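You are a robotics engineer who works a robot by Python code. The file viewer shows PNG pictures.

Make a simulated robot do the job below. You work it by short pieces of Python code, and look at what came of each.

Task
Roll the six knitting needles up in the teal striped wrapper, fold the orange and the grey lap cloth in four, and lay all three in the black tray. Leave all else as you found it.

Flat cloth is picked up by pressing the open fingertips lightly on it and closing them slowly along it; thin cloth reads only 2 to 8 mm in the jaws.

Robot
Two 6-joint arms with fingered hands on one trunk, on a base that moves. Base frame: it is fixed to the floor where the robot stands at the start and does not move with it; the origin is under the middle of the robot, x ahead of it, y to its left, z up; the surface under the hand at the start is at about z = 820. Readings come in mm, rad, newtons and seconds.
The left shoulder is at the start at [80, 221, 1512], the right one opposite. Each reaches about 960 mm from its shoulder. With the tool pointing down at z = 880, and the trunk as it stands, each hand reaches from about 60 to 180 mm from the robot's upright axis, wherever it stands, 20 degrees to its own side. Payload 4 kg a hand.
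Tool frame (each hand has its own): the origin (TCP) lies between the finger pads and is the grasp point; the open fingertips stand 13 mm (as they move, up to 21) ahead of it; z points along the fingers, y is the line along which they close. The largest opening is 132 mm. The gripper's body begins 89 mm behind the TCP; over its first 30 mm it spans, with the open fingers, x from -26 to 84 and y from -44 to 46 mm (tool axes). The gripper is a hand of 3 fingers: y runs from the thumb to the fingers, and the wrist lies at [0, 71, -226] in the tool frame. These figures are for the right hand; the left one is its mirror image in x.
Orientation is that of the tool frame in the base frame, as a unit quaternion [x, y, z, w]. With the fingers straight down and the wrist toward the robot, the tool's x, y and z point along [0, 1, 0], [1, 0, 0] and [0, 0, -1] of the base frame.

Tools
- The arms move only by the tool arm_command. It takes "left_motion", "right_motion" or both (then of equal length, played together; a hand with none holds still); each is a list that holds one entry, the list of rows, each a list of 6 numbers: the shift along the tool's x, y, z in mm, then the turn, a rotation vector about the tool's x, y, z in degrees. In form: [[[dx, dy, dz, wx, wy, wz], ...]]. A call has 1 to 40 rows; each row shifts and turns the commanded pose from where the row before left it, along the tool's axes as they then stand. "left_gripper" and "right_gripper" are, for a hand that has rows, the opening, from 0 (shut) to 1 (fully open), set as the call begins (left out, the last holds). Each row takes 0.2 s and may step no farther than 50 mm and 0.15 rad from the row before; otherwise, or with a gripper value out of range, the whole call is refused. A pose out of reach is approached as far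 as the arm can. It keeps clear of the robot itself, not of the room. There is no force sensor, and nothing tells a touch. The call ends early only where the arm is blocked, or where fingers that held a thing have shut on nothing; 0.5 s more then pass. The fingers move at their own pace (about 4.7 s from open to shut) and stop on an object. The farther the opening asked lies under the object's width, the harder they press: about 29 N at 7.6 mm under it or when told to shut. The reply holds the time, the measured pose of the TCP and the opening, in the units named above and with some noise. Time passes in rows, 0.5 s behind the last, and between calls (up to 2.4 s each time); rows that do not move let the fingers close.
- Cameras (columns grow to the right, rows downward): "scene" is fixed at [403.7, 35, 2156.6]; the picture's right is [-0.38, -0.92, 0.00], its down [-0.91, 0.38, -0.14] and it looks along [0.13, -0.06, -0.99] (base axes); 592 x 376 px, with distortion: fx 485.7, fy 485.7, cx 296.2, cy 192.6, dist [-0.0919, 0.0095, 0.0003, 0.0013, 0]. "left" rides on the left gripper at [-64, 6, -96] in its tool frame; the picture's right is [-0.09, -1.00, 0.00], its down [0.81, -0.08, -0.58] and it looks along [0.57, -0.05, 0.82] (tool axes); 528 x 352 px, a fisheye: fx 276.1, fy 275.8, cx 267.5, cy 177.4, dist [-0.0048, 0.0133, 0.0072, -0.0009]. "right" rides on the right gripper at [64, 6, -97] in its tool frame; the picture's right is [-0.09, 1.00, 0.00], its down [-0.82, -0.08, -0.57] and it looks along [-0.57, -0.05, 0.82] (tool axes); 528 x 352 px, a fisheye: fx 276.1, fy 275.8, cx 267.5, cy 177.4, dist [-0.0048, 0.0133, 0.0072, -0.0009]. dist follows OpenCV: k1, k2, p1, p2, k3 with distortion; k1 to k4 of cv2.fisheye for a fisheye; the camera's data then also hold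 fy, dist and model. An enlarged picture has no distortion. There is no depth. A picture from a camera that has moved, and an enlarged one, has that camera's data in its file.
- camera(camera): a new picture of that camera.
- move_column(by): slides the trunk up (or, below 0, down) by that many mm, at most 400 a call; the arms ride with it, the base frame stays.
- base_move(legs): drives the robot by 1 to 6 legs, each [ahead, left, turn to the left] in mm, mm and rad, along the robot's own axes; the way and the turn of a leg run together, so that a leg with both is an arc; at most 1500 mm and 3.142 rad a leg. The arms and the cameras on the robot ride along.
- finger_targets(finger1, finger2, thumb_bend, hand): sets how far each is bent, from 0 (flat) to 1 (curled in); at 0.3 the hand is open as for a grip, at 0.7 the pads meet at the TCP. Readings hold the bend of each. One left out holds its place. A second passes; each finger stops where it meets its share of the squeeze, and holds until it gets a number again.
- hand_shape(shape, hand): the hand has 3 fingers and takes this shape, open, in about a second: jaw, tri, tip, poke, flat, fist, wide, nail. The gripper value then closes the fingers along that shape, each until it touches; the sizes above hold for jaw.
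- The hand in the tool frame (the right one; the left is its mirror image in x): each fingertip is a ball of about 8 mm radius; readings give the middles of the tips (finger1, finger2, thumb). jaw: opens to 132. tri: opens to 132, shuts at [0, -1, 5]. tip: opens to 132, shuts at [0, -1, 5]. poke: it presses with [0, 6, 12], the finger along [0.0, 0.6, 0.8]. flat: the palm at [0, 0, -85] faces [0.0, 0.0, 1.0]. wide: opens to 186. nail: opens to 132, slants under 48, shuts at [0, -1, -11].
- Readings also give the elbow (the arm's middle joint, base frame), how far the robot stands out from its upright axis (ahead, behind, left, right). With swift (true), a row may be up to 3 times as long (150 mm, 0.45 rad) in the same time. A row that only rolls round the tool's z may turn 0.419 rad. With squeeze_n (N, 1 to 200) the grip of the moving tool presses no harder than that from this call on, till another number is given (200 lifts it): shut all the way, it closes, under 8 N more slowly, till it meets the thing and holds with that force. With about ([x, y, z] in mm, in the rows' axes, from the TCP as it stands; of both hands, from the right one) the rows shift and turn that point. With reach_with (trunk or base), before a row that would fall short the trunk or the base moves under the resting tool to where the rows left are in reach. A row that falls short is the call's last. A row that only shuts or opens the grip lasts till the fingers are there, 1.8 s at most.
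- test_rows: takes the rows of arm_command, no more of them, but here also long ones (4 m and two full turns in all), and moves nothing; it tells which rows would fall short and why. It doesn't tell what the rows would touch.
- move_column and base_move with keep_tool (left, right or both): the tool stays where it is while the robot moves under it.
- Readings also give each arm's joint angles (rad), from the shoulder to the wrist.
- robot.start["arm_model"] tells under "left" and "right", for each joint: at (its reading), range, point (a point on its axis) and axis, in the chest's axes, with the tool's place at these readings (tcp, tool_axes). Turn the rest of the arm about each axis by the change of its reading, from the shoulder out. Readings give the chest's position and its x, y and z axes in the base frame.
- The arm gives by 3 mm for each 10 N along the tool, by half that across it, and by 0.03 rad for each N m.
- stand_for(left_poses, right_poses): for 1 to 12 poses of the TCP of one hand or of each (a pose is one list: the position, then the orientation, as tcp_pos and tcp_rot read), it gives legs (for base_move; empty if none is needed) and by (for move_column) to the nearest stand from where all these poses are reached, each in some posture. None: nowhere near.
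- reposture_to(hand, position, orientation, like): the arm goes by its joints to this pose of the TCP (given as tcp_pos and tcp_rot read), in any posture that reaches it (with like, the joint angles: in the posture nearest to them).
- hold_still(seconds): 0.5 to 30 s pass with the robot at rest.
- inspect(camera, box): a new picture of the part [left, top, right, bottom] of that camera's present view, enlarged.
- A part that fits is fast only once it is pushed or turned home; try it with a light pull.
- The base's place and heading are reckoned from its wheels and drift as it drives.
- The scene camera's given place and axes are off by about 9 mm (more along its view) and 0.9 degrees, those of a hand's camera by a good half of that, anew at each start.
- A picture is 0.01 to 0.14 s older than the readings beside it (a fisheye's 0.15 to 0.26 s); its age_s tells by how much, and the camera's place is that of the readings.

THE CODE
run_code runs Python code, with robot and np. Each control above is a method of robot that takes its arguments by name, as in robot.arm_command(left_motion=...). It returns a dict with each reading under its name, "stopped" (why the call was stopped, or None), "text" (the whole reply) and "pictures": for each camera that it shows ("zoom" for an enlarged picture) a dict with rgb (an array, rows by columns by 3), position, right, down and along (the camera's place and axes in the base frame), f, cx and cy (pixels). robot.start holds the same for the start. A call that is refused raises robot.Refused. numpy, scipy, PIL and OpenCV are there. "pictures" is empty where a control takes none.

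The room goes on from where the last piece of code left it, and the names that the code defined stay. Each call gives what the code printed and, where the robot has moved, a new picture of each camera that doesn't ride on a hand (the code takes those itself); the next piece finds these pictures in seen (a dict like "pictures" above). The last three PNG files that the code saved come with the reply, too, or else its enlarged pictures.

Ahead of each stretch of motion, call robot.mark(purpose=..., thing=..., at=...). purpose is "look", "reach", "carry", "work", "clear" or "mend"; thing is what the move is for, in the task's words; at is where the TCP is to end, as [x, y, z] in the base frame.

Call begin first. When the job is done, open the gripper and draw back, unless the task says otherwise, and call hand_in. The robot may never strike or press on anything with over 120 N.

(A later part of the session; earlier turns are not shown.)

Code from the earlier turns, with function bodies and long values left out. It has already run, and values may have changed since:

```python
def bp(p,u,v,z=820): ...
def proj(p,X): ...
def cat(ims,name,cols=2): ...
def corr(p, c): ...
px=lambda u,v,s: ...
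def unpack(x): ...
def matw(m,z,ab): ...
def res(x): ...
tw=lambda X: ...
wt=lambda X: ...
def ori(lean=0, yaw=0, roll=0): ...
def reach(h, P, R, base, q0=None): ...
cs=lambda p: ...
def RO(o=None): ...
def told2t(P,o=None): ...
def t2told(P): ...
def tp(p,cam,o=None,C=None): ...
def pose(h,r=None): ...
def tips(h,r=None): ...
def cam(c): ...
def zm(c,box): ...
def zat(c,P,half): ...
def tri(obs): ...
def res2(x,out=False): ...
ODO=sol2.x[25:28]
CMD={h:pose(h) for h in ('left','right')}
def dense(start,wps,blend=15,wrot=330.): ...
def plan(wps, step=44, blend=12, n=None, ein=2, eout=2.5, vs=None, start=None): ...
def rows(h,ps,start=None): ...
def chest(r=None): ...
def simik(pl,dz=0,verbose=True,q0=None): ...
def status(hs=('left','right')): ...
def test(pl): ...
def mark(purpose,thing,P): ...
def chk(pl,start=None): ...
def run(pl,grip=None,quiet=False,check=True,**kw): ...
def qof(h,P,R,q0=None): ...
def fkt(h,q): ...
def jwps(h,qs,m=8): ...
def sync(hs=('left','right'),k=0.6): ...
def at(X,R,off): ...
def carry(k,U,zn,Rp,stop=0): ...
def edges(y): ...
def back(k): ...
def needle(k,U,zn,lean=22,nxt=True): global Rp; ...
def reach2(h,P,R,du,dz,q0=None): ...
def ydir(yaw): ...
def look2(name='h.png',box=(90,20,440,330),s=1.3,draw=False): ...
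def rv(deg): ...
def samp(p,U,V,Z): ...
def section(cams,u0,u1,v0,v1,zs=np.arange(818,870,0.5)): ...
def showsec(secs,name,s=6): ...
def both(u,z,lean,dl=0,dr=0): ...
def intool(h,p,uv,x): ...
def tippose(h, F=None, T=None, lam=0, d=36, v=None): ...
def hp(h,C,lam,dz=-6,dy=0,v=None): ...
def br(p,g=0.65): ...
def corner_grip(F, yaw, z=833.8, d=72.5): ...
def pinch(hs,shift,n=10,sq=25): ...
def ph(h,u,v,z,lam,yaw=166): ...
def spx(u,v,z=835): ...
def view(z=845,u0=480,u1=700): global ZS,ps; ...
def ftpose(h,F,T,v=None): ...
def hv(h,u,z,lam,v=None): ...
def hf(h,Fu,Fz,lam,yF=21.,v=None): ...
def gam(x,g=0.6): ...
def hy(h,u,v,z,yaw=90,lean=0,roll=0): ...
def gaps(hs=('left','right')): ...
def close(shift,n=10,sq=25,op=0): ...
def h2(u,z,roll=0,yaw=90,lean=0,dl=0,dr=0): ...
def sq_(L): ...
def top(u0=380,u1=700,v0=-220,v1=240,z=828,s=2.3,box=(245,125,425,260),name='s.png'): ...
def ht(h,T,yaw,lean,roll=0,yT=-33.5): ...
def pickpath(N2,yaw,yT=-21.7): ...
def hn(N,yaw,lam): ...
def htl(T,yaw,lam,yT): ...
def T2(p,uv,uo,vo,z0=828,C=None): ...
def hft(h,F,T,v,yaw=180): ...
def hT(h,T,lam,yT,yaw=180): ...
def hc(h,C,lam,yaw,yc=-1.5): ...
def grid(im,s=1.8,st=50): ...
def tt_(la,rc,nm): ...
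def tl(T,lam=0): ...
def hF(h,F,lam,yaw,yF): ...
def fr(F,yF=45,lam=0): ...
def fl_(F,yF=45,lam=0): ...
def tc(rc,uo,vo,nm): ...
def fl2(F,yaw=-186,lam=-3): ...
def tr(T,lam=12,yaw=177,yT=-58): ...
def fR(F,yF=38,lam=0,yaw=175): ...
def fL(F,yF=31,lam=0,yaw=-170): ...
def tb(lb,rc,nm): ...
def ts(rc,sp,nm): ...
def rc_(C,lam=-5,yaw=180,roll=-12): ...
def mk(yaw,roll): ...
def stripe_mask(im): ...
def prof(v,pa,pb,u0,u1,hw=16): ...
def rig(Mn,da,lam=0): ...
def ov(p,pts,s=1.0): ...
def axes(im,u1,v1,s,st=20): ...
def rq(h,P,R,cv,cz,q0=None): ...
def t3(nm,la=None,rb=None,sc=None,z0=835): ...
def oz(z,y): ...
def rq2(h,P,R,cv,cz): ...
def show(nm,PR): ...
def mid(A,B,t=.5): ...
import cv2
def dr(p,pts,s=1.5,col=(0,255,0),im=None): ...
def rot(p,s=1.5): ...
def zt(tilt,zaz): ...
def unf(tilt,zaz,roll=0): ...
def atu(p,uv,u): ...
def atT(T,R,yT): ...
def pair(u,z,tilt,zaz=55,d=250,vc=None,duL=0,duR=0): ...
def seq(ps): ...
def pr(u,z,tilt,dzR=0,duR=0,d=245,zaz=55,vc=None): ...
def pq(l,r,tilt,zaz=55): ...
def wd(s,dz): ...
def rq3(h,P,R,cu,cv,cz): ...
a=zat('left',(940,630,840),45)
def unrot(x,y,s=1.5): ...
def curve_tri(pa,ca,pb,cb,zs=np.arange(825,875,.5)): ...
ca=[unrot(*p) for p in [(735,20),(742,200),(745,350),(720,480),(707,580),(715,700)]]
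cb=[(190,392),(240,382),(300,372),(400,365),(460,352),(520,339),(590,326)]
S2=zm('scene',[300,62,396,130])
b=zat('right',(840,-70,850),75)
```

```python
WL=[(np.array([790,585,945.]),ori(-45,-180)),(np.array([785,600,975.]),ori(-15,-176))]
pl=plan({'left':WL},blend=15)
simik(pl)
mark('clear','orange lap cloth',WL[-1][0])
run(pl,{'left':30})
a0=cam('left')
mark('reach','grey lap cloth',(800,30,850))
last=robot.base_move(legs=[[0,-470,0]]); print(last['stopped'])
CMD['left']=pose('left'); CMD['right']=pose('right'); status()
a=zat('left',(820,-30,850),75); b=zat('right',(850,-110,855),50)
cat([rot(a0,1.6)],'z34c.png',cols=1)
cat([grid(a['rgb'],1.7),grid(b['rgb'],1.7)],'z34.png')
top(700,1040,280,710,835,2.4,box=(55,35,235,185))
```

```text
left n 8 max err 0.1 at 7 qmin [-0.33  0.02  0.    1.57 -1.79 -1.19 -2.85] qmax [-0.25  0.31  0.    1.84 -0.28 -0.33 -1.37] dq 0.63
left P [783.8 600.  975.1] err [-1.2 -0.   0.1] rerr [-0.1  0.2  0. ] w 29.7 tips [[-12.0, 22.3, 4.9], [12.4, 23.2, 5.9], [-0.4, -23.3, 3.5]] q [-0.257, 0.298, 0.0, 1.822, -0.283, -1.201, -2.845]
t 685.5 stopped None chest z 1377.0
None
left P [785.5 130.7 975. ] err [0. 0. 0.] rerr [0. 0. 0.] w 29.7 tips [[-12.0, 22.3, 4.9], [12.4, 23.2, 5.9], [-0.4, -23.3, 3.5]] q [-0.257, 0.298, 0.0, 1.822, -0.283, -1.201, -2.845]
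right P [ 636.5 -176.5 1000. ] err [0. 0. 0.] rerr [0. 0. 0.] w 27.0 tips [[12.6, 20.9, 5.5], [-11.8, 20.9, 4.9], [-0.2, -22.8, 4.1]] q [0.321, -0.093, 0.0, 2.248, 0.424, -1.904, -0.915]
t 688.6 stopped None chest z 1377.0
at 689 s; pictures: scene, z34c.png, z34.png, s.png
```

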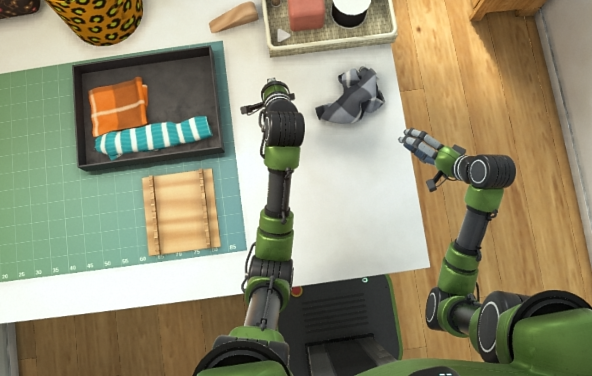

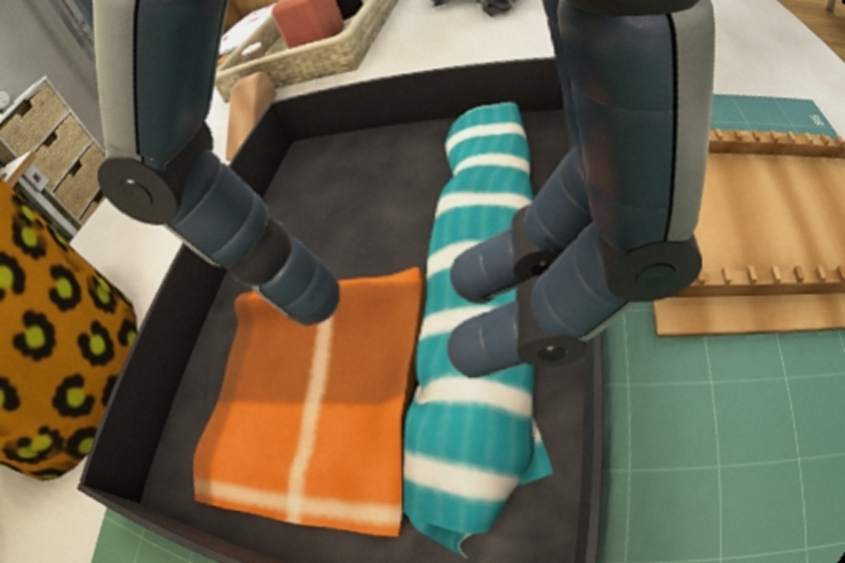

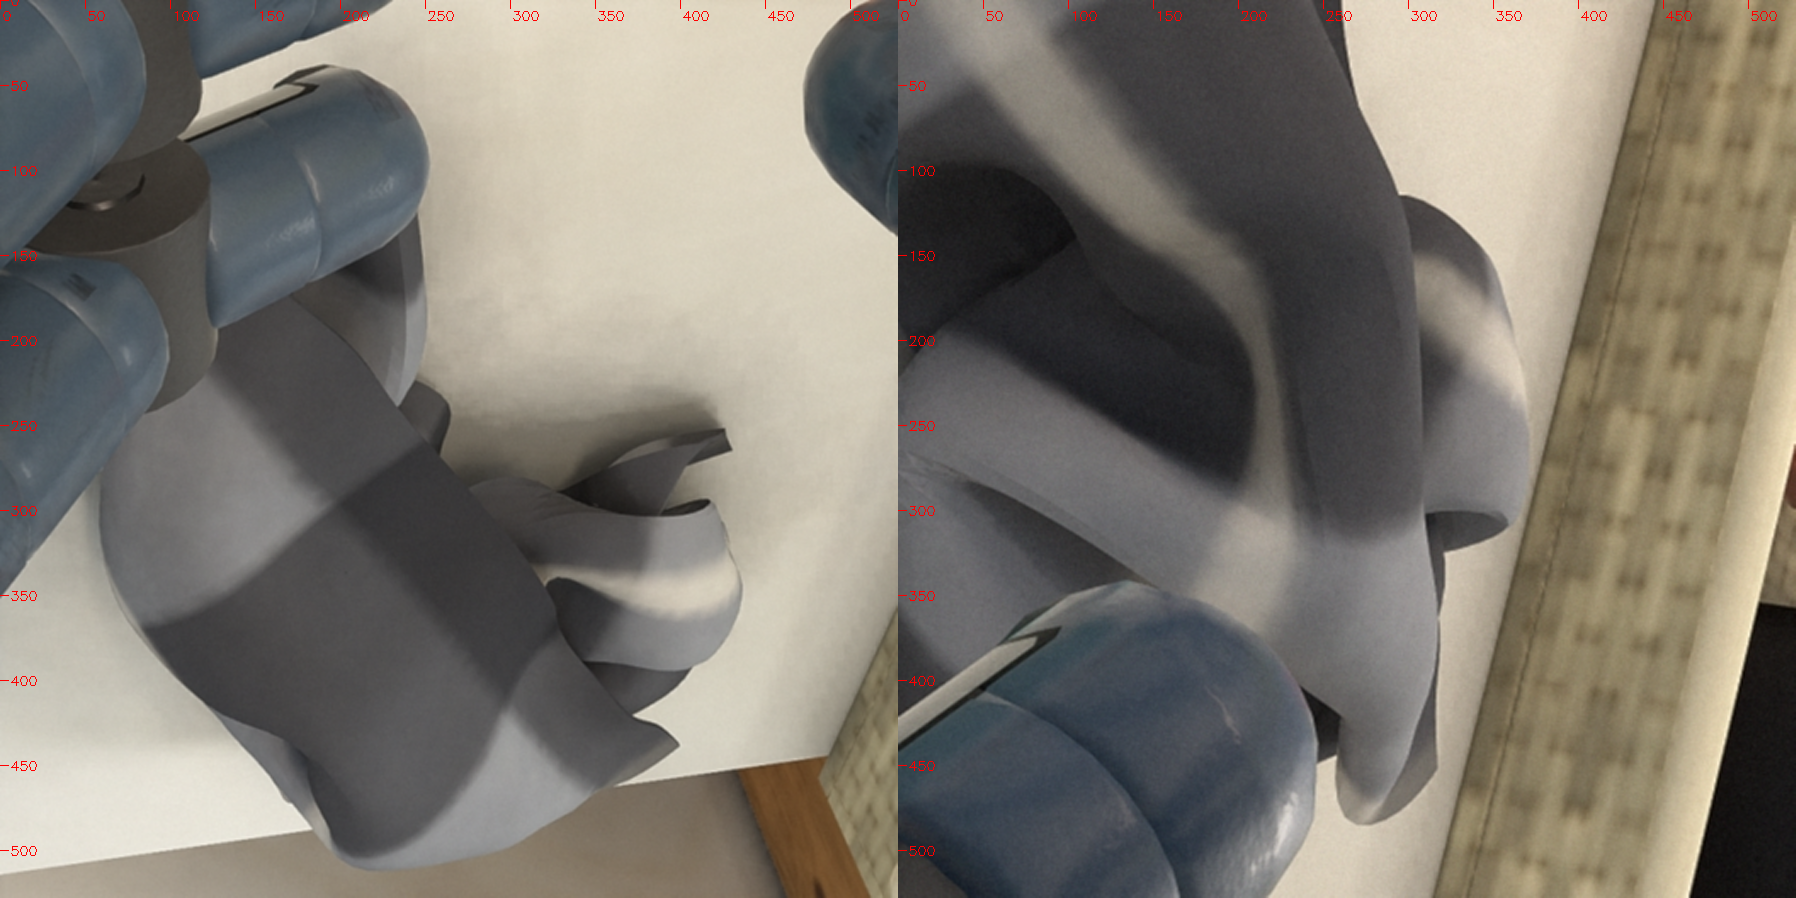

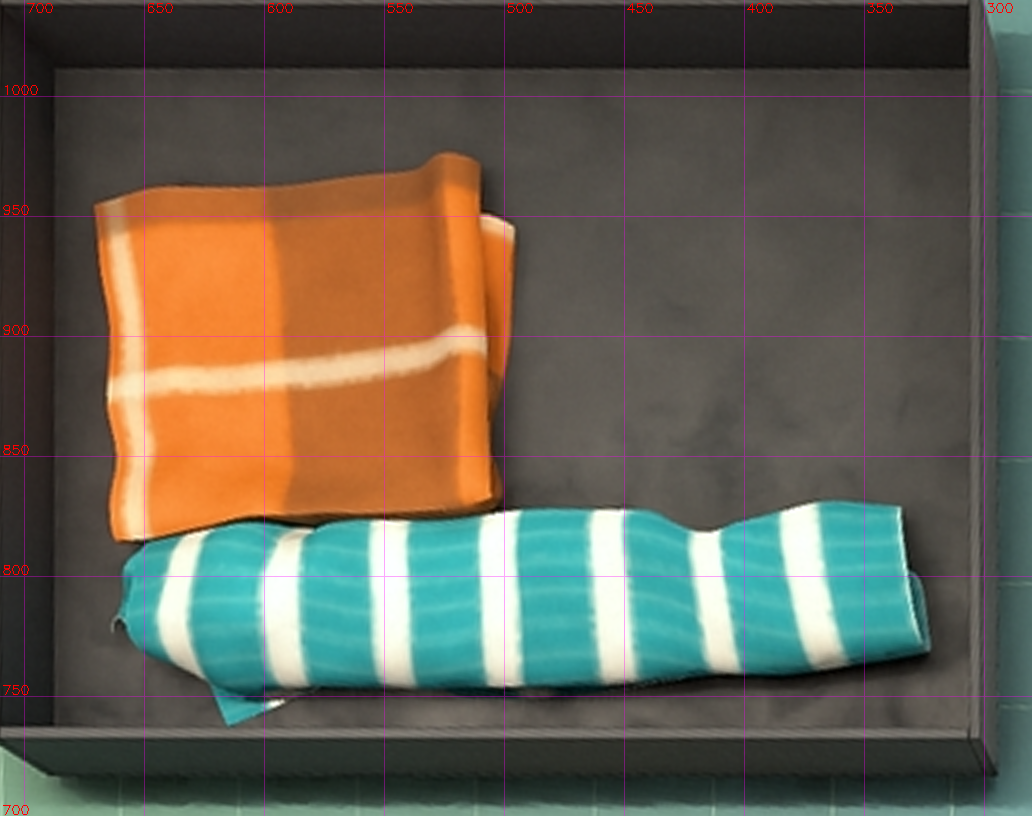

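```python
S2=zm('scene',[300,62,396,130])
print('G2 L-S',tri([(a,(398,438)),(S2,(421,35))]))
print('G2 R-S',tri([(b,(316,452)),(S2,(421,35))]))
print('G2 L-R',tri([(a,(398,438)),(b,(316,452))]))
print('bandA1',tri([(a,(326,372)),(S2,(349,122))]))
print('bandA2',tri([(a,(252,260)),(S2,(228,221))]))
print('cross1',tri([(a,(297,412)),(S2,(367,141))]))
print('cross2',tri([(a,(196,295)),(S2,(255,247))]))
print('G3',tri([(a,(430,264)),(S2,(274,61))]))
print('edgeC fold',tri([(b,(272,484)),(S2,(455,78))]))
ca=[(398,438),(385,426),(370,421),(345,392),(326,365)]
cb=[(421,35),(395,65),(365,100),(349,122),(330,130)]
for o in curve_tri(a,ca,S2,cb,np.arange(825,900,.5)): print('edgeA',o)
ca=[(243,130),(249,180),(247,210),(236,235)]
cb=[(113,257),(150,240),(190,231),(210,232)]
for o in curve_tri(a,ca,S2,cb,np.arange(821,900,.5)): print('edgeB',o)
ca=[(175,175),(200,195),(220,220)]
cb=[(138,325),(150,295),(175,262),(210,232),(228,219)]
for o in curve_tri(a,ca,S2,cb,np.arange(821,900,.5)): print('edgeA near',o)
b1=zat('right',(800,10,840),30)
cat([grid(b1['rgb'],1.6)],'z35.png',cols=1)
```

```text
G2 L-S (array([ 893.26, -146.09,  859.47]), [np.float64(1.8968790840102006), np.float64(5.269108566694261)])
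G2 R-S (array([ 902.8 , -148.52,  850.75]), [np.float64(0.4400228782666521), np.float64(1.222285772963178)])
G2 L-R (array([ 893.02, -150.09,  856.38]), [np.float64(0.2509845069652503), np.float64(0.25098450696512153)])
bandA1 (array([ 854.27, -103.2 ,  852.29]), [np.float64(2.034356048534029), np.float64(5.650989023706039)])
bandA2 (array([813.24, -33.32, 853.45]), [np.float64(0.9123272821966345), np.float64(2.5342424505463828)])
cross1 (array([ 838.99, -107.94,  865.8 ]), [np.float64(1.7184179837582148), np.float64(4.773383288216982)])
cross2 (array([794.27, -43.77, 858.35]), [np.float64(1.5760924718277358), np.float64(4.378034643965944)])
G3 (array([904.68, -75.41, 823.27]), [np.float64(1.6840815588994291), np.float64(4.678004330276319)])
edgeC fold (array([ 876.79, -162.46,  853.09]), [np.float64(0.7411032606057608), np.float64(2.0586201683492003)])
edgeA (array([ 884.9, -131.6,  868. ]), np.float64(0.4))
edgeA (array([ 877.8, -123.9,  866.5]), np.float64(0.3))
edgeA (array([ 867.9, -113.5,  870. ]), np.float64(0.3))
edgeA (array([ 856.8, -101.4,  863.5]), np.float64(0.2))
edgeA (array([849.1, -92.3, 856.5]), np.float64(12.6))
edgeB (array([801.3,  27.6, 857. ]), np.float64(4.6))
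edgeB (array([800.7,  21.7, 873.5]), np.float64(0.1))
edgeB (array([798.5,  19.1, 883.5]), np.float64(0.2))
edgeB (array([791.6,  25.3, 899.5]), np.float64(0.3))
edgeA near (array([781.6,  11.6, 858. ]), np.float64(0.3))
edgeA near (array([790. ,   3.3, 858.5]), np.float64(0.3))
edgeA near (array([796.6,  -4.7, 862. ]), np.float64(0.2))
at 689 s; pictures: z35.png
```

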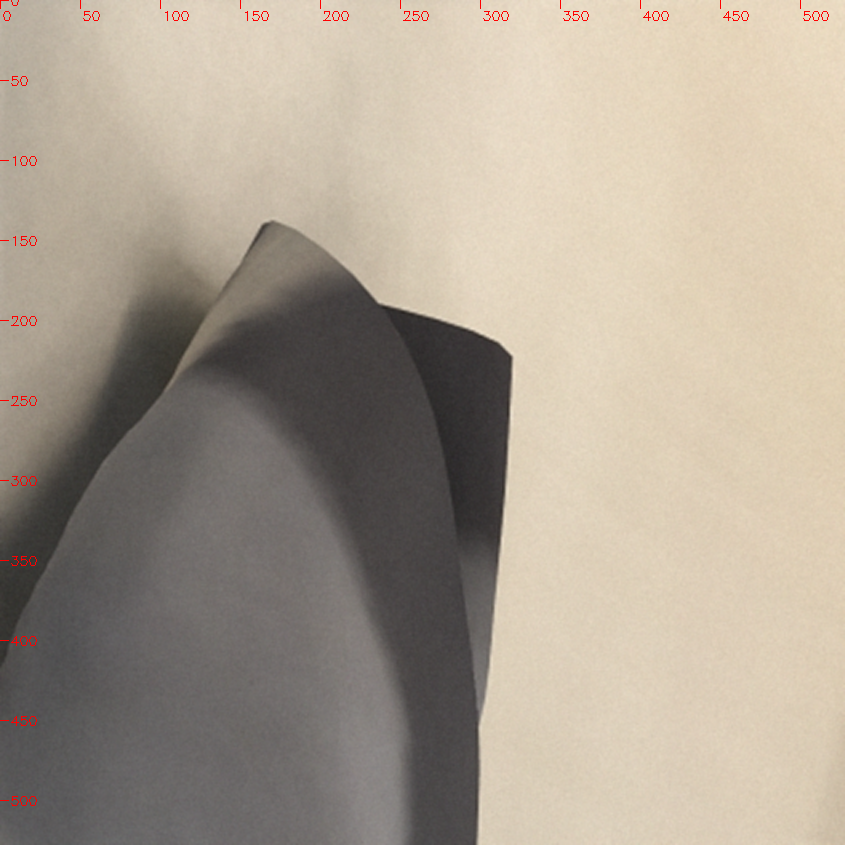

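```python
A_=cam('left'); B_=cam('right')
cat([grid(A_['rgb'],1.7),grid(B_['rgb'],1.7)],'z36.png')
print('G1 R-S',tri([(b1,(318,220)),(S2,(113,257))]))
print('fold R-S',tri([(b1,(168,138)),(S2,(138,326))]))
```

```text
G1 R-S (array([806.74,  28.26, 839.37]), [np.float64(1.2356046538851533), np.float64(3.4322351496810297)])
fold R-S (array([772.55,  19.03, 828.98]), [np.float64(0.8762788068335235), np.float64(2.434107796759875)])
at 689 s; pictures: z36.png
```

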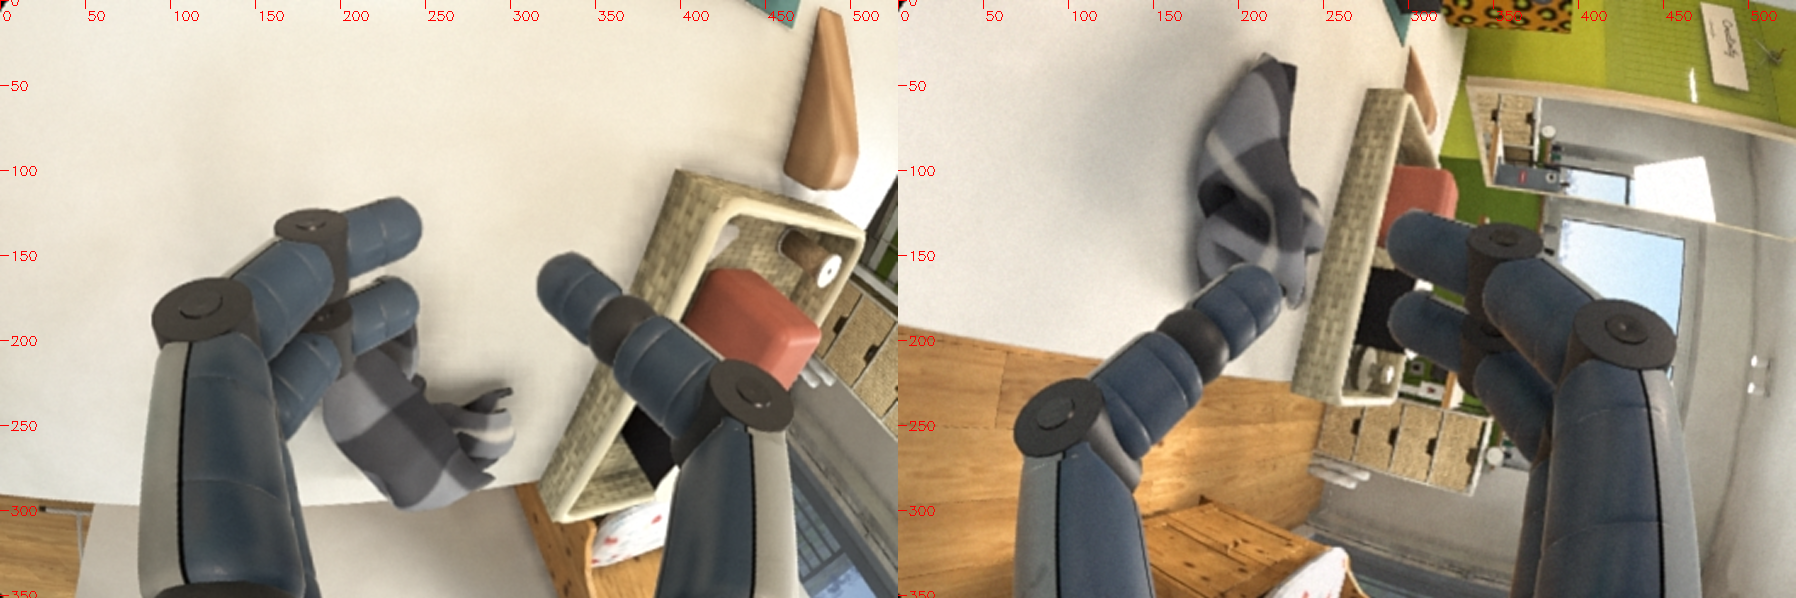

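```python
Pm=bp(A_,466,17,823.5); Pb=bp(A_,398,100,820.7); print(Pm,Pb,bp(B_,297,28,823.5),bp(B_,275,52,820.7))
zs=[zat('left',Pb,14),zat('right',Pb,14),zat('scene',Pb,12),zat('left',Pm,14),zat('right',Pm,14),zat('scene',Pm,12)]
cat([grid(z['rgb'],1.0) for z in zs],'z37.png',cols=3)
```

```text
[1054.15  259.55  823.5 ] [981.74 128.21 820.7 ] [1044.62  249.01  823.5 ] [971.24 121.27 820.7 ]
at 689 s; pictures: z37.png
```

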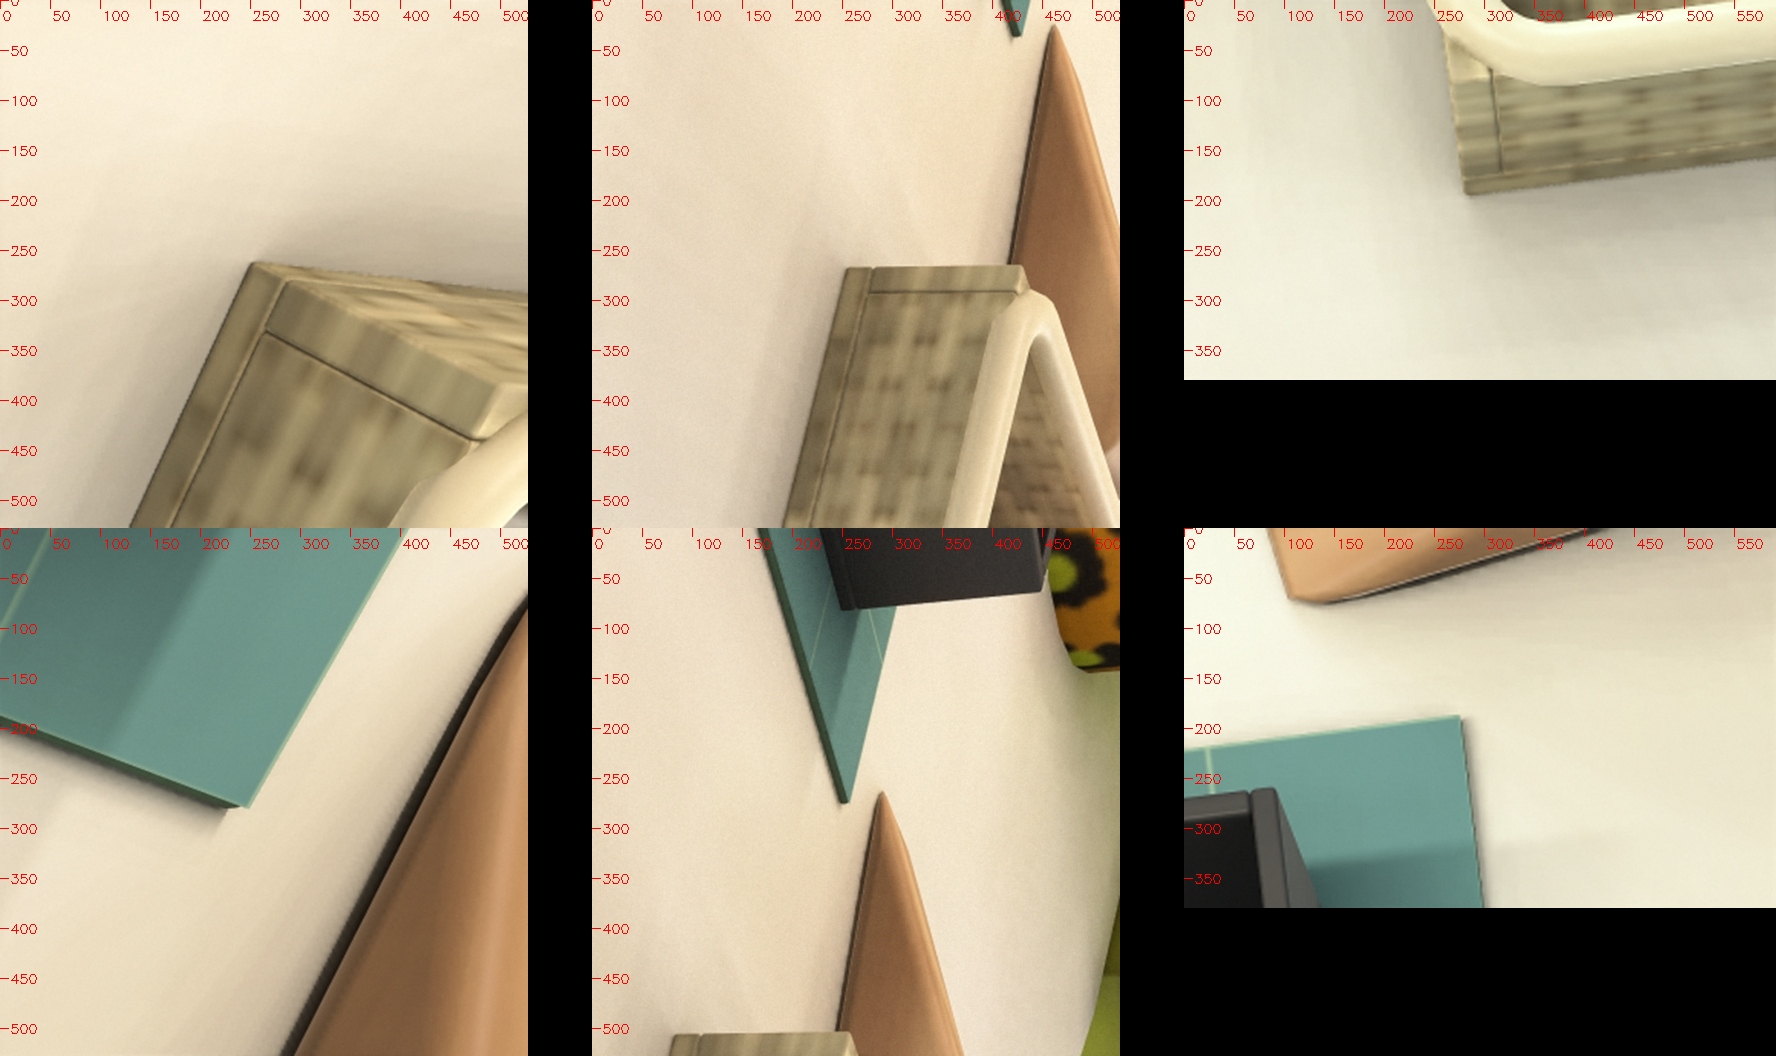

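```python
print('basket L',bp(zs[0],251,262,820.7),'R',bp(zs[1],254,268,820.7),'S',bp(zs[2],281,195,820.7),'LR',tri([(zs[0],(251,262)),(zs[1],(254,268))]))
print('mat L',bp(zs[3],248,280,823.7),'R',bp(zs[4],256,274,823.7),'S',bp(zs[5],276,187,823.7),'LR',tri([(zs[3],(248,280)),(zs[4],(256,274))]))
print(ODO); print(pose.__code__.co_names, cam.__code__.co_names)
```

```text
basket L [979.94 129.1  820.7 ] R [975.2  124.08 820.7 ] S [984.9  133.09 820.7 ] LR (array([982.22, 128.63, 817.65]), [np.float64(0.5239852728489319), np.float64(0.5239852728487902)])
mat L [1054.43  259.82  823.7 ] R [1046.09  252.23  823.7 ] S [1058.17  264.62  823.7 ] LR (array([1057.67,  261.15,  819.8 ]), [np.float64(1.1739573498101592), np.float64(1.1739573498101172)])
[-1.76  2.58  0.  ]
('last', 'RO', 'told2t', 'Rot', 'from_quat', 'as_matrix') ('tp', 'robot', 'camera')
at 689 s; pictures: none, as the robot has not moved
```

```python
p0=pose('left')[0].copy(); ODO[0]+=1; p1=pose('left')[0].copy(); ODO[0]-=1; ODO[1]+=1; p2=pose('left')[0].copy(); ODO[1]-=1
print(p1-p0,p2-p0)
J=np.array([p1-p0,p2-p0]).T[:2]
ODO[:2]+=np.linalg.solve(J,[3.5,4.0])
CMD['left']=pose('left'); CMD['right']=pose('right'); print(CMD['left'][0],ODO)
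a=zat('left',(823.5,-26,850),75); b=zat('right',(853.5,-106,855),50); b1=zat('right',(803.5,14,840),30)
S2=zm('scene',[300,62,396,130])
print('G2',tri([(a,(398,438)),(b,(316,452)),(S2,(421,35))]))
print('G1',tri([(b1,(318,220)),(S2,(113,257))]),'fold',tri([(b1,(168,138)),(S2,(138,326))]))
print('edgeC fold',tri([(b,(272,484)),(S2,(455,78))]))
print('cross1',tri([(a,(297,412)),(S2,(367,141))]),'bandA1',tri([(a,(326,372)),(S2,(349,122))]))
ca=[(398,438),(385,426),(370,421),(345,392),(326,365)]
cb=[(421,35),(395,65),(365,100),(349,122),(330,130)]
for o in curve_tri(a,ca,S2,cb,np.arange(825,900,.5)): print('edgeA',o)
ca=[(243,130),(249,180),(247,210),(236,235)]
cb=[(113,257),(150,240),(190,231),(210,232)]
for o in curve_tri(a,ca,S2,cb,np.arange(821,900,.5)): print('edgeB',o)
```

```text
[0.96 0.27 0.  ] [-0.27  0.96  0.  ]
[789.02 134.69 975.  ] [2.68 5.5  0.  ]
G2 (array([ 897.38, -146.17,  856.24]), [np.float64(0.6922576684266906), np.float64(0.5747507093951153), np.float64(2.548247531407855)])
G1 (array([805.61,  28.55, 842.88]), [np.float64(1.226011611139355), np.float64(3.4055878087203477)]) fold (array([771.6 ,  19.24, 832.96]), [np.float64(0.7786502687072951), np.float64(2.1629174130755153)])
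edgeC fold (array([ 874.71, -159.59,  856.55]), [np.float64(0.00967527506397294), np.float64(0.0268757640668475)])
cross1 (array([ 843.03, -108.55,  862.43]), [np.float64(0.7613152086069824), np.float64(2.1147644683527345)]) bandA1 (array([ 858.5 , -103.73,  848.73]), [np.float64(1.04679407711976), np.float64(2.90776132533321)])
edgeA (array([ 894.2, -140.6,  860. ]), np.float64(0.4))
edgeA (array([ 886.4, -131.7,  859. ]), np.float64(0.3))
edgeA (array([ 876.1, -121.1,  862.5]), np.float64(0.1))
edgeA (array([ 864.2, -107.5,  856.5]), np.float64(0.3))
edgeA (array([854.1, -92.3, 853.5]), np.float64(5.2))
edgeB (array([807.4,  24.6, 848. ]), np.float64(0.2))
edgeB (array([809.5,  10.4, 856. ]), np.float64(0.3))
edgeB (array([807.6,   5.8, 865. ]), np.float64(0.2))
edgeB (array([799.4,  14.9, 885. ]), np.float64(0.0))
at 689 s; pictures: 1322_zoom.png, 1324_zoom.png, 1325_zoom.png
```

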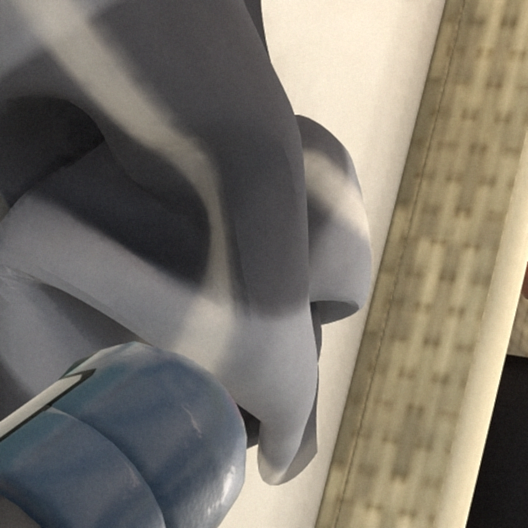

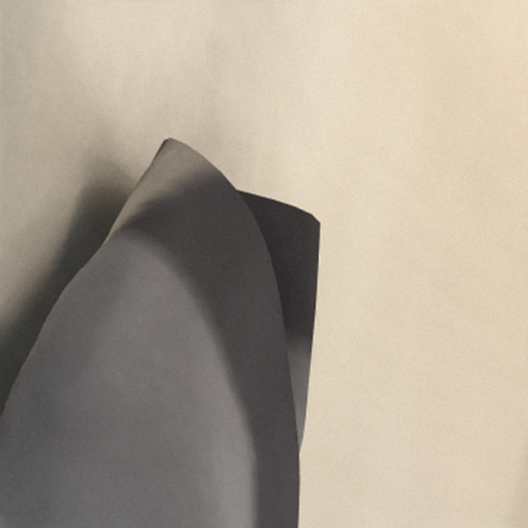

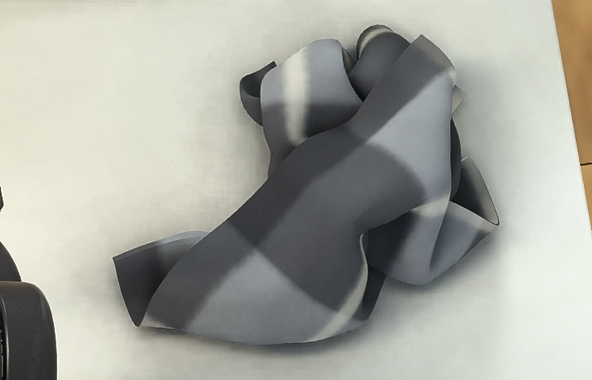

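```python
S3=zat('scene',(835,-160,845),17); b=zat('right',(820,-160,845),40); a=zat('left',(830,-155,845),40)
cat([grid(S3['rgb'],2)],'z38a.png',cols=1); cat([grid(a['rgb'],1.6),grid(b['rgb'],1.6)],'z38b.png')
```

```text
at 689 s; pictures: z38a.png, z38b.png
```

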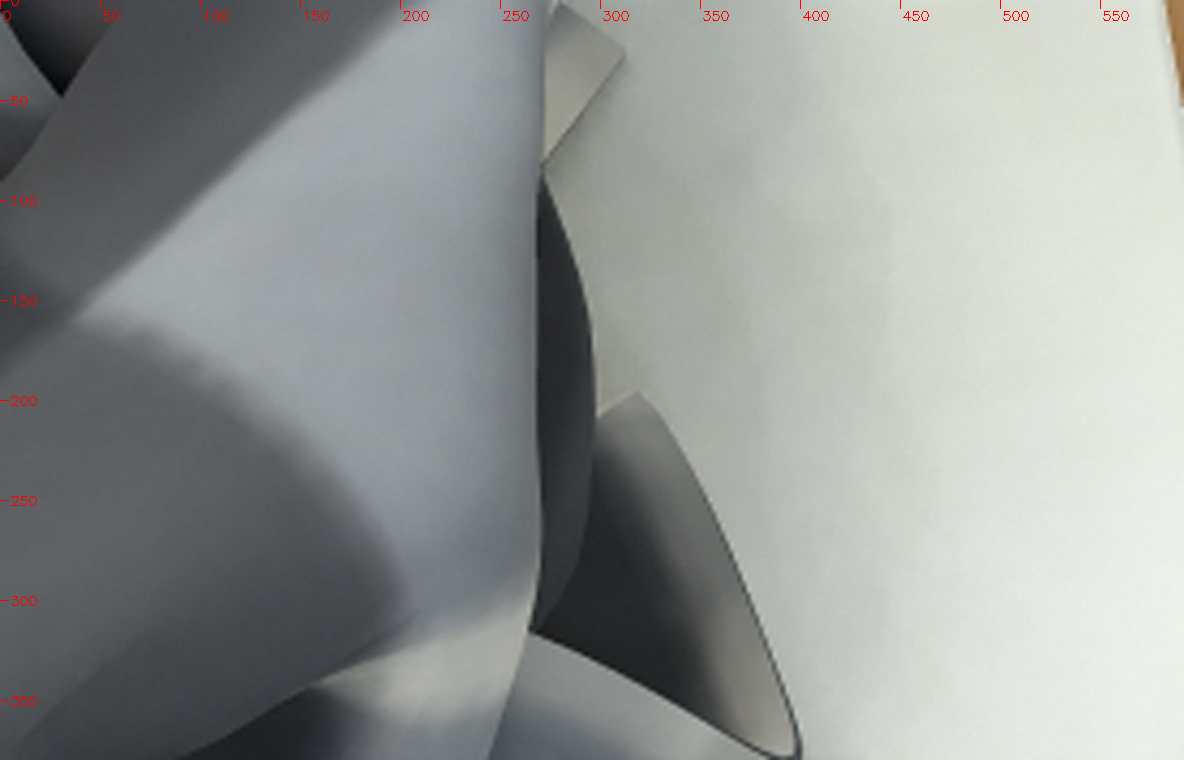

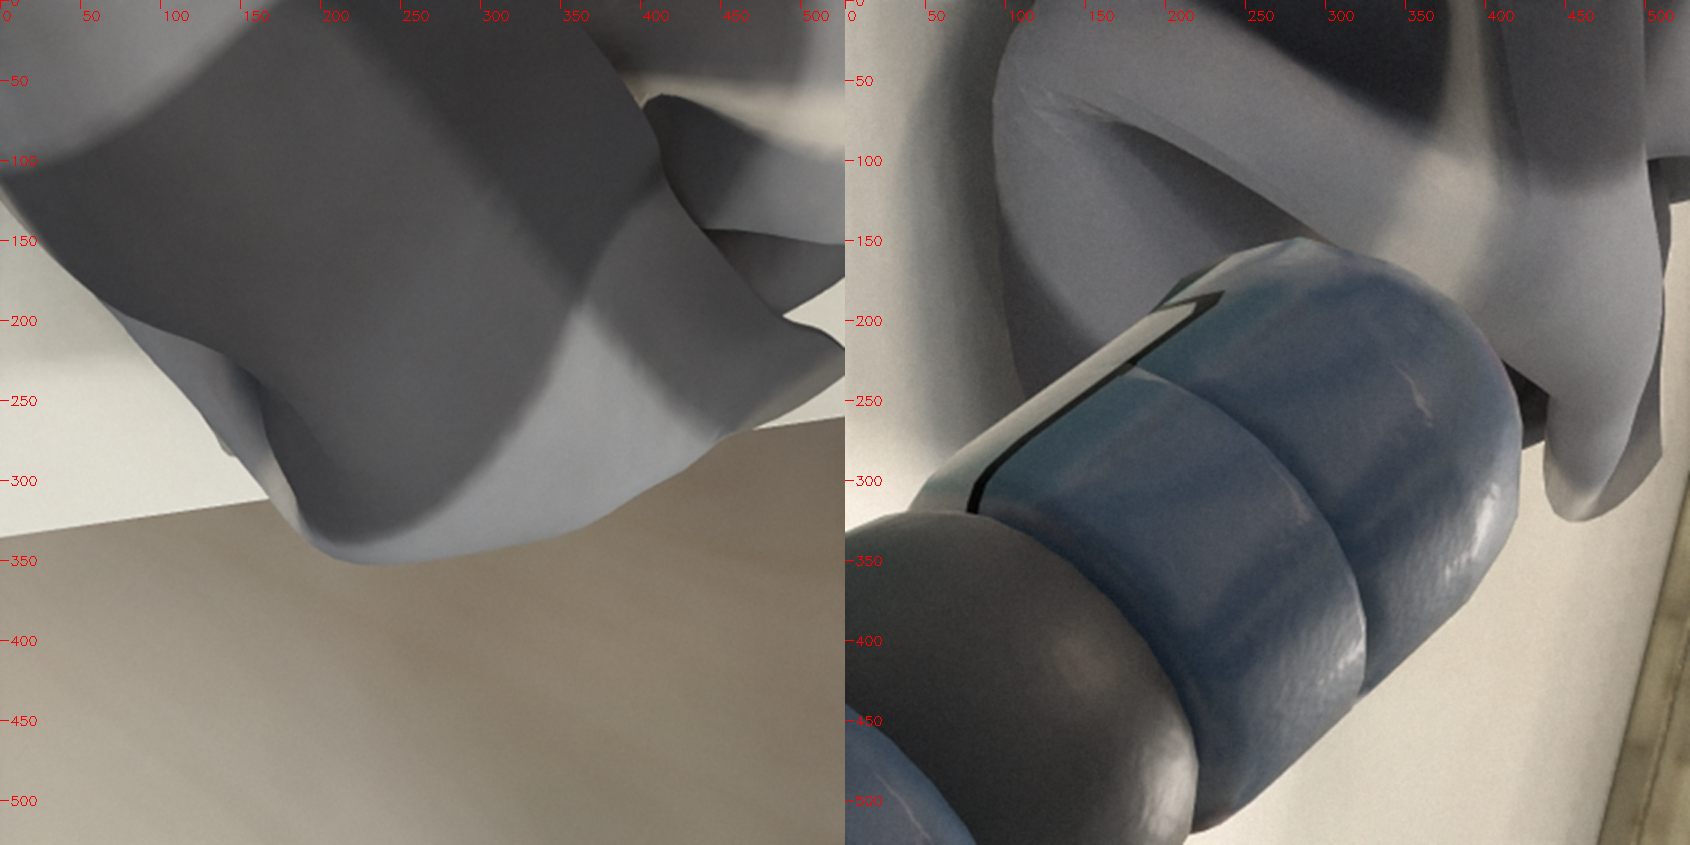

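```python
bu,bv=142,24
print(rq3('right',CMD['right'][0],CMD['right'][1],bu,bv,1377), last['right_joint angles'] if 'right_joint angles' in last else [k for k in last if 'joint' in k])
for cz in (1377,1330,1280):
  for yaw,lean,roll in ((-45,8,0),(-45,15,0),(-45,15,10),(-60,10,0),(-60,10,10),(-30,12,0),(-75,10,0),(-75,10,12)):
    o=[]
    for z in (836,890):
        R=ori(lean,yaw,roll); e,q=rq3('right',(803,2,z),R,bu,bv,cz); o.append('%.1f q4 %.2f q6 %.2f q7 %.2f'%(e,q[3],q[5],q[6]))
    print(cz,yaw,lean,roll,np.round(R[:,2],2),' | '.join(o))
```

```text
(np.float64(0.0), array([ 0.32, -0.08,  0.  ,  2.23,  0.42, -1.9 , -0.92])) [0.321, -0.093, 0.0, 2.248, 0.424, -1.904, -0.915]
1377 -45 8 0 [ 0.1  -0.1  -0.99] 0.0 q4 0.57 q6 -1.70 q7 1.05 | 0.0 q4 0.82 q6 -1.88 q7 1.15
1377 -45 15 0 [ 0.18 -0.18 -0.97] 0.0 q4 0.74 q6 -1.70 q7 1.11 | 0.0 q4 0.94 q6 -1.87 q7 1.18
1377 -45 15 10 [ 0.3  -0.06 -0.95] 0.1 q4 0.99 q6 -1.70 q7 1.02 | 0.0 q4 1.15 q6 -1.83 q7 1.09
1377 -60 10 0 [ 0.09 -0.15 -0.98] 0.0 q4 0.71 q6 -1.62 q7 1.32 | 0.1 q4 0.92 q6 -1.78 q7 1.41
1377 -60 10 10 [ 0.24 -0.06 -0.97] 0.0 q4 1.00 q6 -1.60 q7 1.25 | 0.0 q4 1.15 q6 -1.74 q7 1.34
1377 -30 12 0 [ 0.18 -0.1  -0.98] 0.0 q4 0.63 q6 -1.78 q7 0.84 | 0.0 q4 0.86 q6 -1.96 q7 0.91
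1377 -75 10 0 [ 0.04 -0.17 -0.98] 0.0 q4 0.79 q6 -1.52 q7 1.56 | 0.0 q4 0.98 q6 -1.67 q7 1.65
1377 -75 10 12 [ 0.24 -0.11 -0.96] 0.0 q4 1.09 q6 -1.47 q7 1.49 | 0.0 q4 1.24 q6 -1.60 q7 1.56
1330 -45 8 0 [ 0.1  -0.1  -0.99] 0.0 q4 0.80 q6 -1.86 q7 1.14 | 0.0 q4 0.96 q6 -2.00 q7 1.22
1330 -45 15 0 [ 0.18 -0.18 -0.97] 0.0 q4 0.92 q6 -1.85 q7 1.17 | 0.0 q4 1.06 q6 -1.98 q7 1.24
1330 -45 15 10 [ 0.3  -0.06 -0.95] 0.0 q4 1.13 q6 -1.82 q7 1.08 | 0.0 q4 1.25 q6 -1.94 q7 1.15
1330 -60 10 0 [ 0.09 -0.15 -0.98] 0.1 q4 0.90 q6 -1.76 q7 1.40 | 0.2 q4 1.04 q6 -1.89 q7 1.47
1330 -60 10 10 [ 0.24 -0.06 -0.97] 0.0 q4 1.13 q6 -1.72 q7 1.33 | 0.1 q4 1.25 q6 -1.84 q7 1.40
1330 -30 12 0 [ 0.18 -0.1  -0.98] 0.0 q4 0.83 q6 -1.94 q7 0.91 | 23.5 q4 0.99 q6 -2.01 q7 0.97
1330 -75 10 0 [ 0.04 -0.17 -0.98] 0.0 q4 0.96 q6 -1.65 q7 1.64 | 0.0 q4 1.09 q6 -1.78 q7 1.71
1330 -75 10 12 [ 0.24 -0.11 -0.96] 0.0 q4 1.22 q6 -1.58 q7 1.55 | 0.0 q4 1.34 q6 -1.70 q7 1.63
1280 -45 8 0 [ 0.1  -0.1  -0.99] 0.0 q4 0.95 q6 -1.99 q7 1.22 | 29.1 q4 1.06 q6 -2.01 q7 1.30
1280 -45 15 0 [ 0.18 -0.18 -0.97] 0.0 q4 1.05 q6 -1.97 q7 1.23 | 25.8 q4 1.15 q6 -2.01 q7 1.29
1280 -45 15 10 [ 0.3  -0.06 -0.95] 0.0 q4 1.24 q6 -1.93 q7 1.15 | 12.4 q4 1.33 q6 -2.01 q7 1.22
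1280 -60 10 0 [ 0.09 -0.15 -0.98] 0.2 q4 1.03 q6 -1.88 q7 1.47 | 0.1 q4 1.13 q6 -1.99 q7 1.54
1280 -60 10 10 [ 0.24 -0.06 -0.97] 0.1 q4 1.25 q6 -1.83 q7 1.40 | 0.1 q4 1.33 q6 -1.94 q7 1.47
1280 -30 12 0 [ 0.18 -0.1  -0.98] 20.5 q4 0.98 q6 -2.01 q7 0.97 | 59.4 q4 1.09 q6 -2.01 q7 1.03
1280 -75 10 0 [ 0.04 -0.17 -0.98] 0.0 q4 1.08 q6 -1.77 q7 1.71 | 0.0 q4 1.18 q6 -1.88 q7 1.78
1280 -75 10 12 [ 0.24 -0.11 -0.96] 0.0 q4 1.33 q6 -1.70 q7 1.62 | 0.0 q4 1.41 q6 -1.81 q7 1.69
at 689 s; pictures: none, as the robot has not moved
```

```python
Rg=ori(8,-45)
WR=[(np.array([700,-70,940.]),unf(50,8)),(np.array([775,8,908.]),unf(26,-32)),(np.array([806,4,880.]),Rg)]
WL=[(np.array([770,150,950.]),ori(5,-140,15)),(np.array([745,158,925.]),ori(28,-108,8)),(np.array([730,160,908.]),ori(45,-85))]
pl=plan({'left':WL,'right':WR},step=30,blend=30)
simik(pl)
mark('reach','grey lap cloth',(803,2,836))
run(pl,{'left':44,'right':26})
a=zat('left',(795,10,840),50); b=zat('right',(795,10,840),80)
cat([grid(a['rgb'],1.7),grid(b['rgb'],1.7)],'z39.png')
print(tips('right'),a['position'],b['position'])
```

```text
left n 25 max err 0.1 at 23 qmin [-0.25  0.31  0.    1.53 -0.33 -1.9  -2.83] qmax [ 0.05  0.41  0.    1.8   0.09 -1.2  -1.51] dq 0.08
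right n 25 max err 7.2 at 14 qmin [-0.4  -0.1   0.    0.75 -0.02 -2.01 -0.88] qmax [ 0.3   0.82  0.    2.24  0.5  -1.83  1.13] dq 0.13
right hand would fall short row 14 (row 14: joint 5 at its end (1 is at the shoulder); short by 5.0 mm and 0.052 rad; another posture of the arm reaches the last pose; with reach_with the robot looks for a place from which the rows are in reach)
Traceback (most recent call last):
  File "code284", line 7, in <module>
    run(pl,{'left':44,'right':26})
    ~~~^^^^^^^^^^^^^^^^^^^^^^^^^^^
  File "code16", line 11, in run
    if check and not chk(pl): raise RuntimeError('would fall short')
                              ^^^^^^^^^^^^^^^^^^^^^^^^^^^^^^^^^^^^^^
RuntimeError: would fall short
at 689 s; pictures: scene
```

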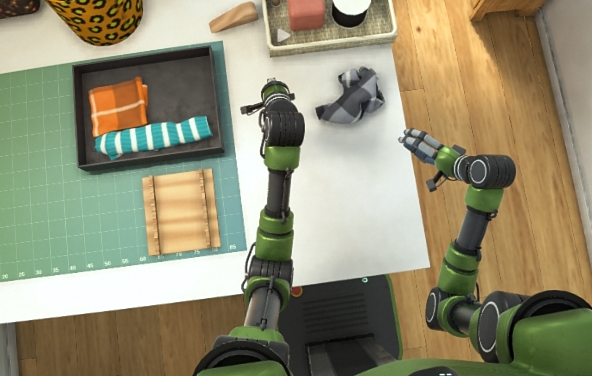

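```python
WR=[(np.array([712,-60,932.]),unf(58,0)),(np.array([785,10,902.]),unf(33,-38)),(np.array([806,4,880.]),Rg)]
pl=plan({'left':WL,'right':WR},step=30,blend=30)
simik(pl)
run(pl,{'left':44,'right':26})
a=zat('left',(795,10,840),50); b=zat('right',(795,10,840),80)
cat([grid(a['rgb'],1.7),grid(b['rgb'],1.7)],'z39.png')
print(tips('right'),a['position'],b['position'])
```

```text
left n 25 max err 0.1 at 23 qmin [-0.25  0.31  0.    1.53 -0.33 -1.9  -2.83] qmax [ 0.05  0.41  0.    1.8   0.09 -1.2  -1.51] dq 0.07
right n 25 max err 0.1 at 0 qmin [-0.45 -0.13  0.    0.75 -0.11 -1.89 -0.88] qmax [ 0.3   0.82  0.    2.24  0.5  -1.7   1.16] dq 0.15
left P [730.  158.  908.5] err [ 0.  -2.   0.5] rerr [-0.1 -0.1 -0. ] w 43.2 tips [[-12.1, 30.9, 5.8], [12.1, 30.7, 5.1], [0.1, -31.2, 4.4]] q [0.052, 0.353, 0.0, 1.567, 0.094, -1.911, -1.504]
right P [805.6   1.6 879.4] err [-0.4 -2.4 -0.6] rerr [-0.1 -0.1 -0. ] w 27.0 tips [[12.6, 20.9, 5.5], [-11.8, 20.9, 4.9], [-0.2, -22.8, 4.1]] q [-0.279, 0.785, 0.0, 0.827, 0.501, -1.862, 1.148]
t 695.0 stopped None chest z 1377.0
[[829.69  -4.68 876.93]
 [812.37 -21.87 877.52]
 [789.91  17.01 872.1 ]] [662.   211.97 986.29] [847.03  49.6  972.91]
at 695 s; pictures: scene, z39.png
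```

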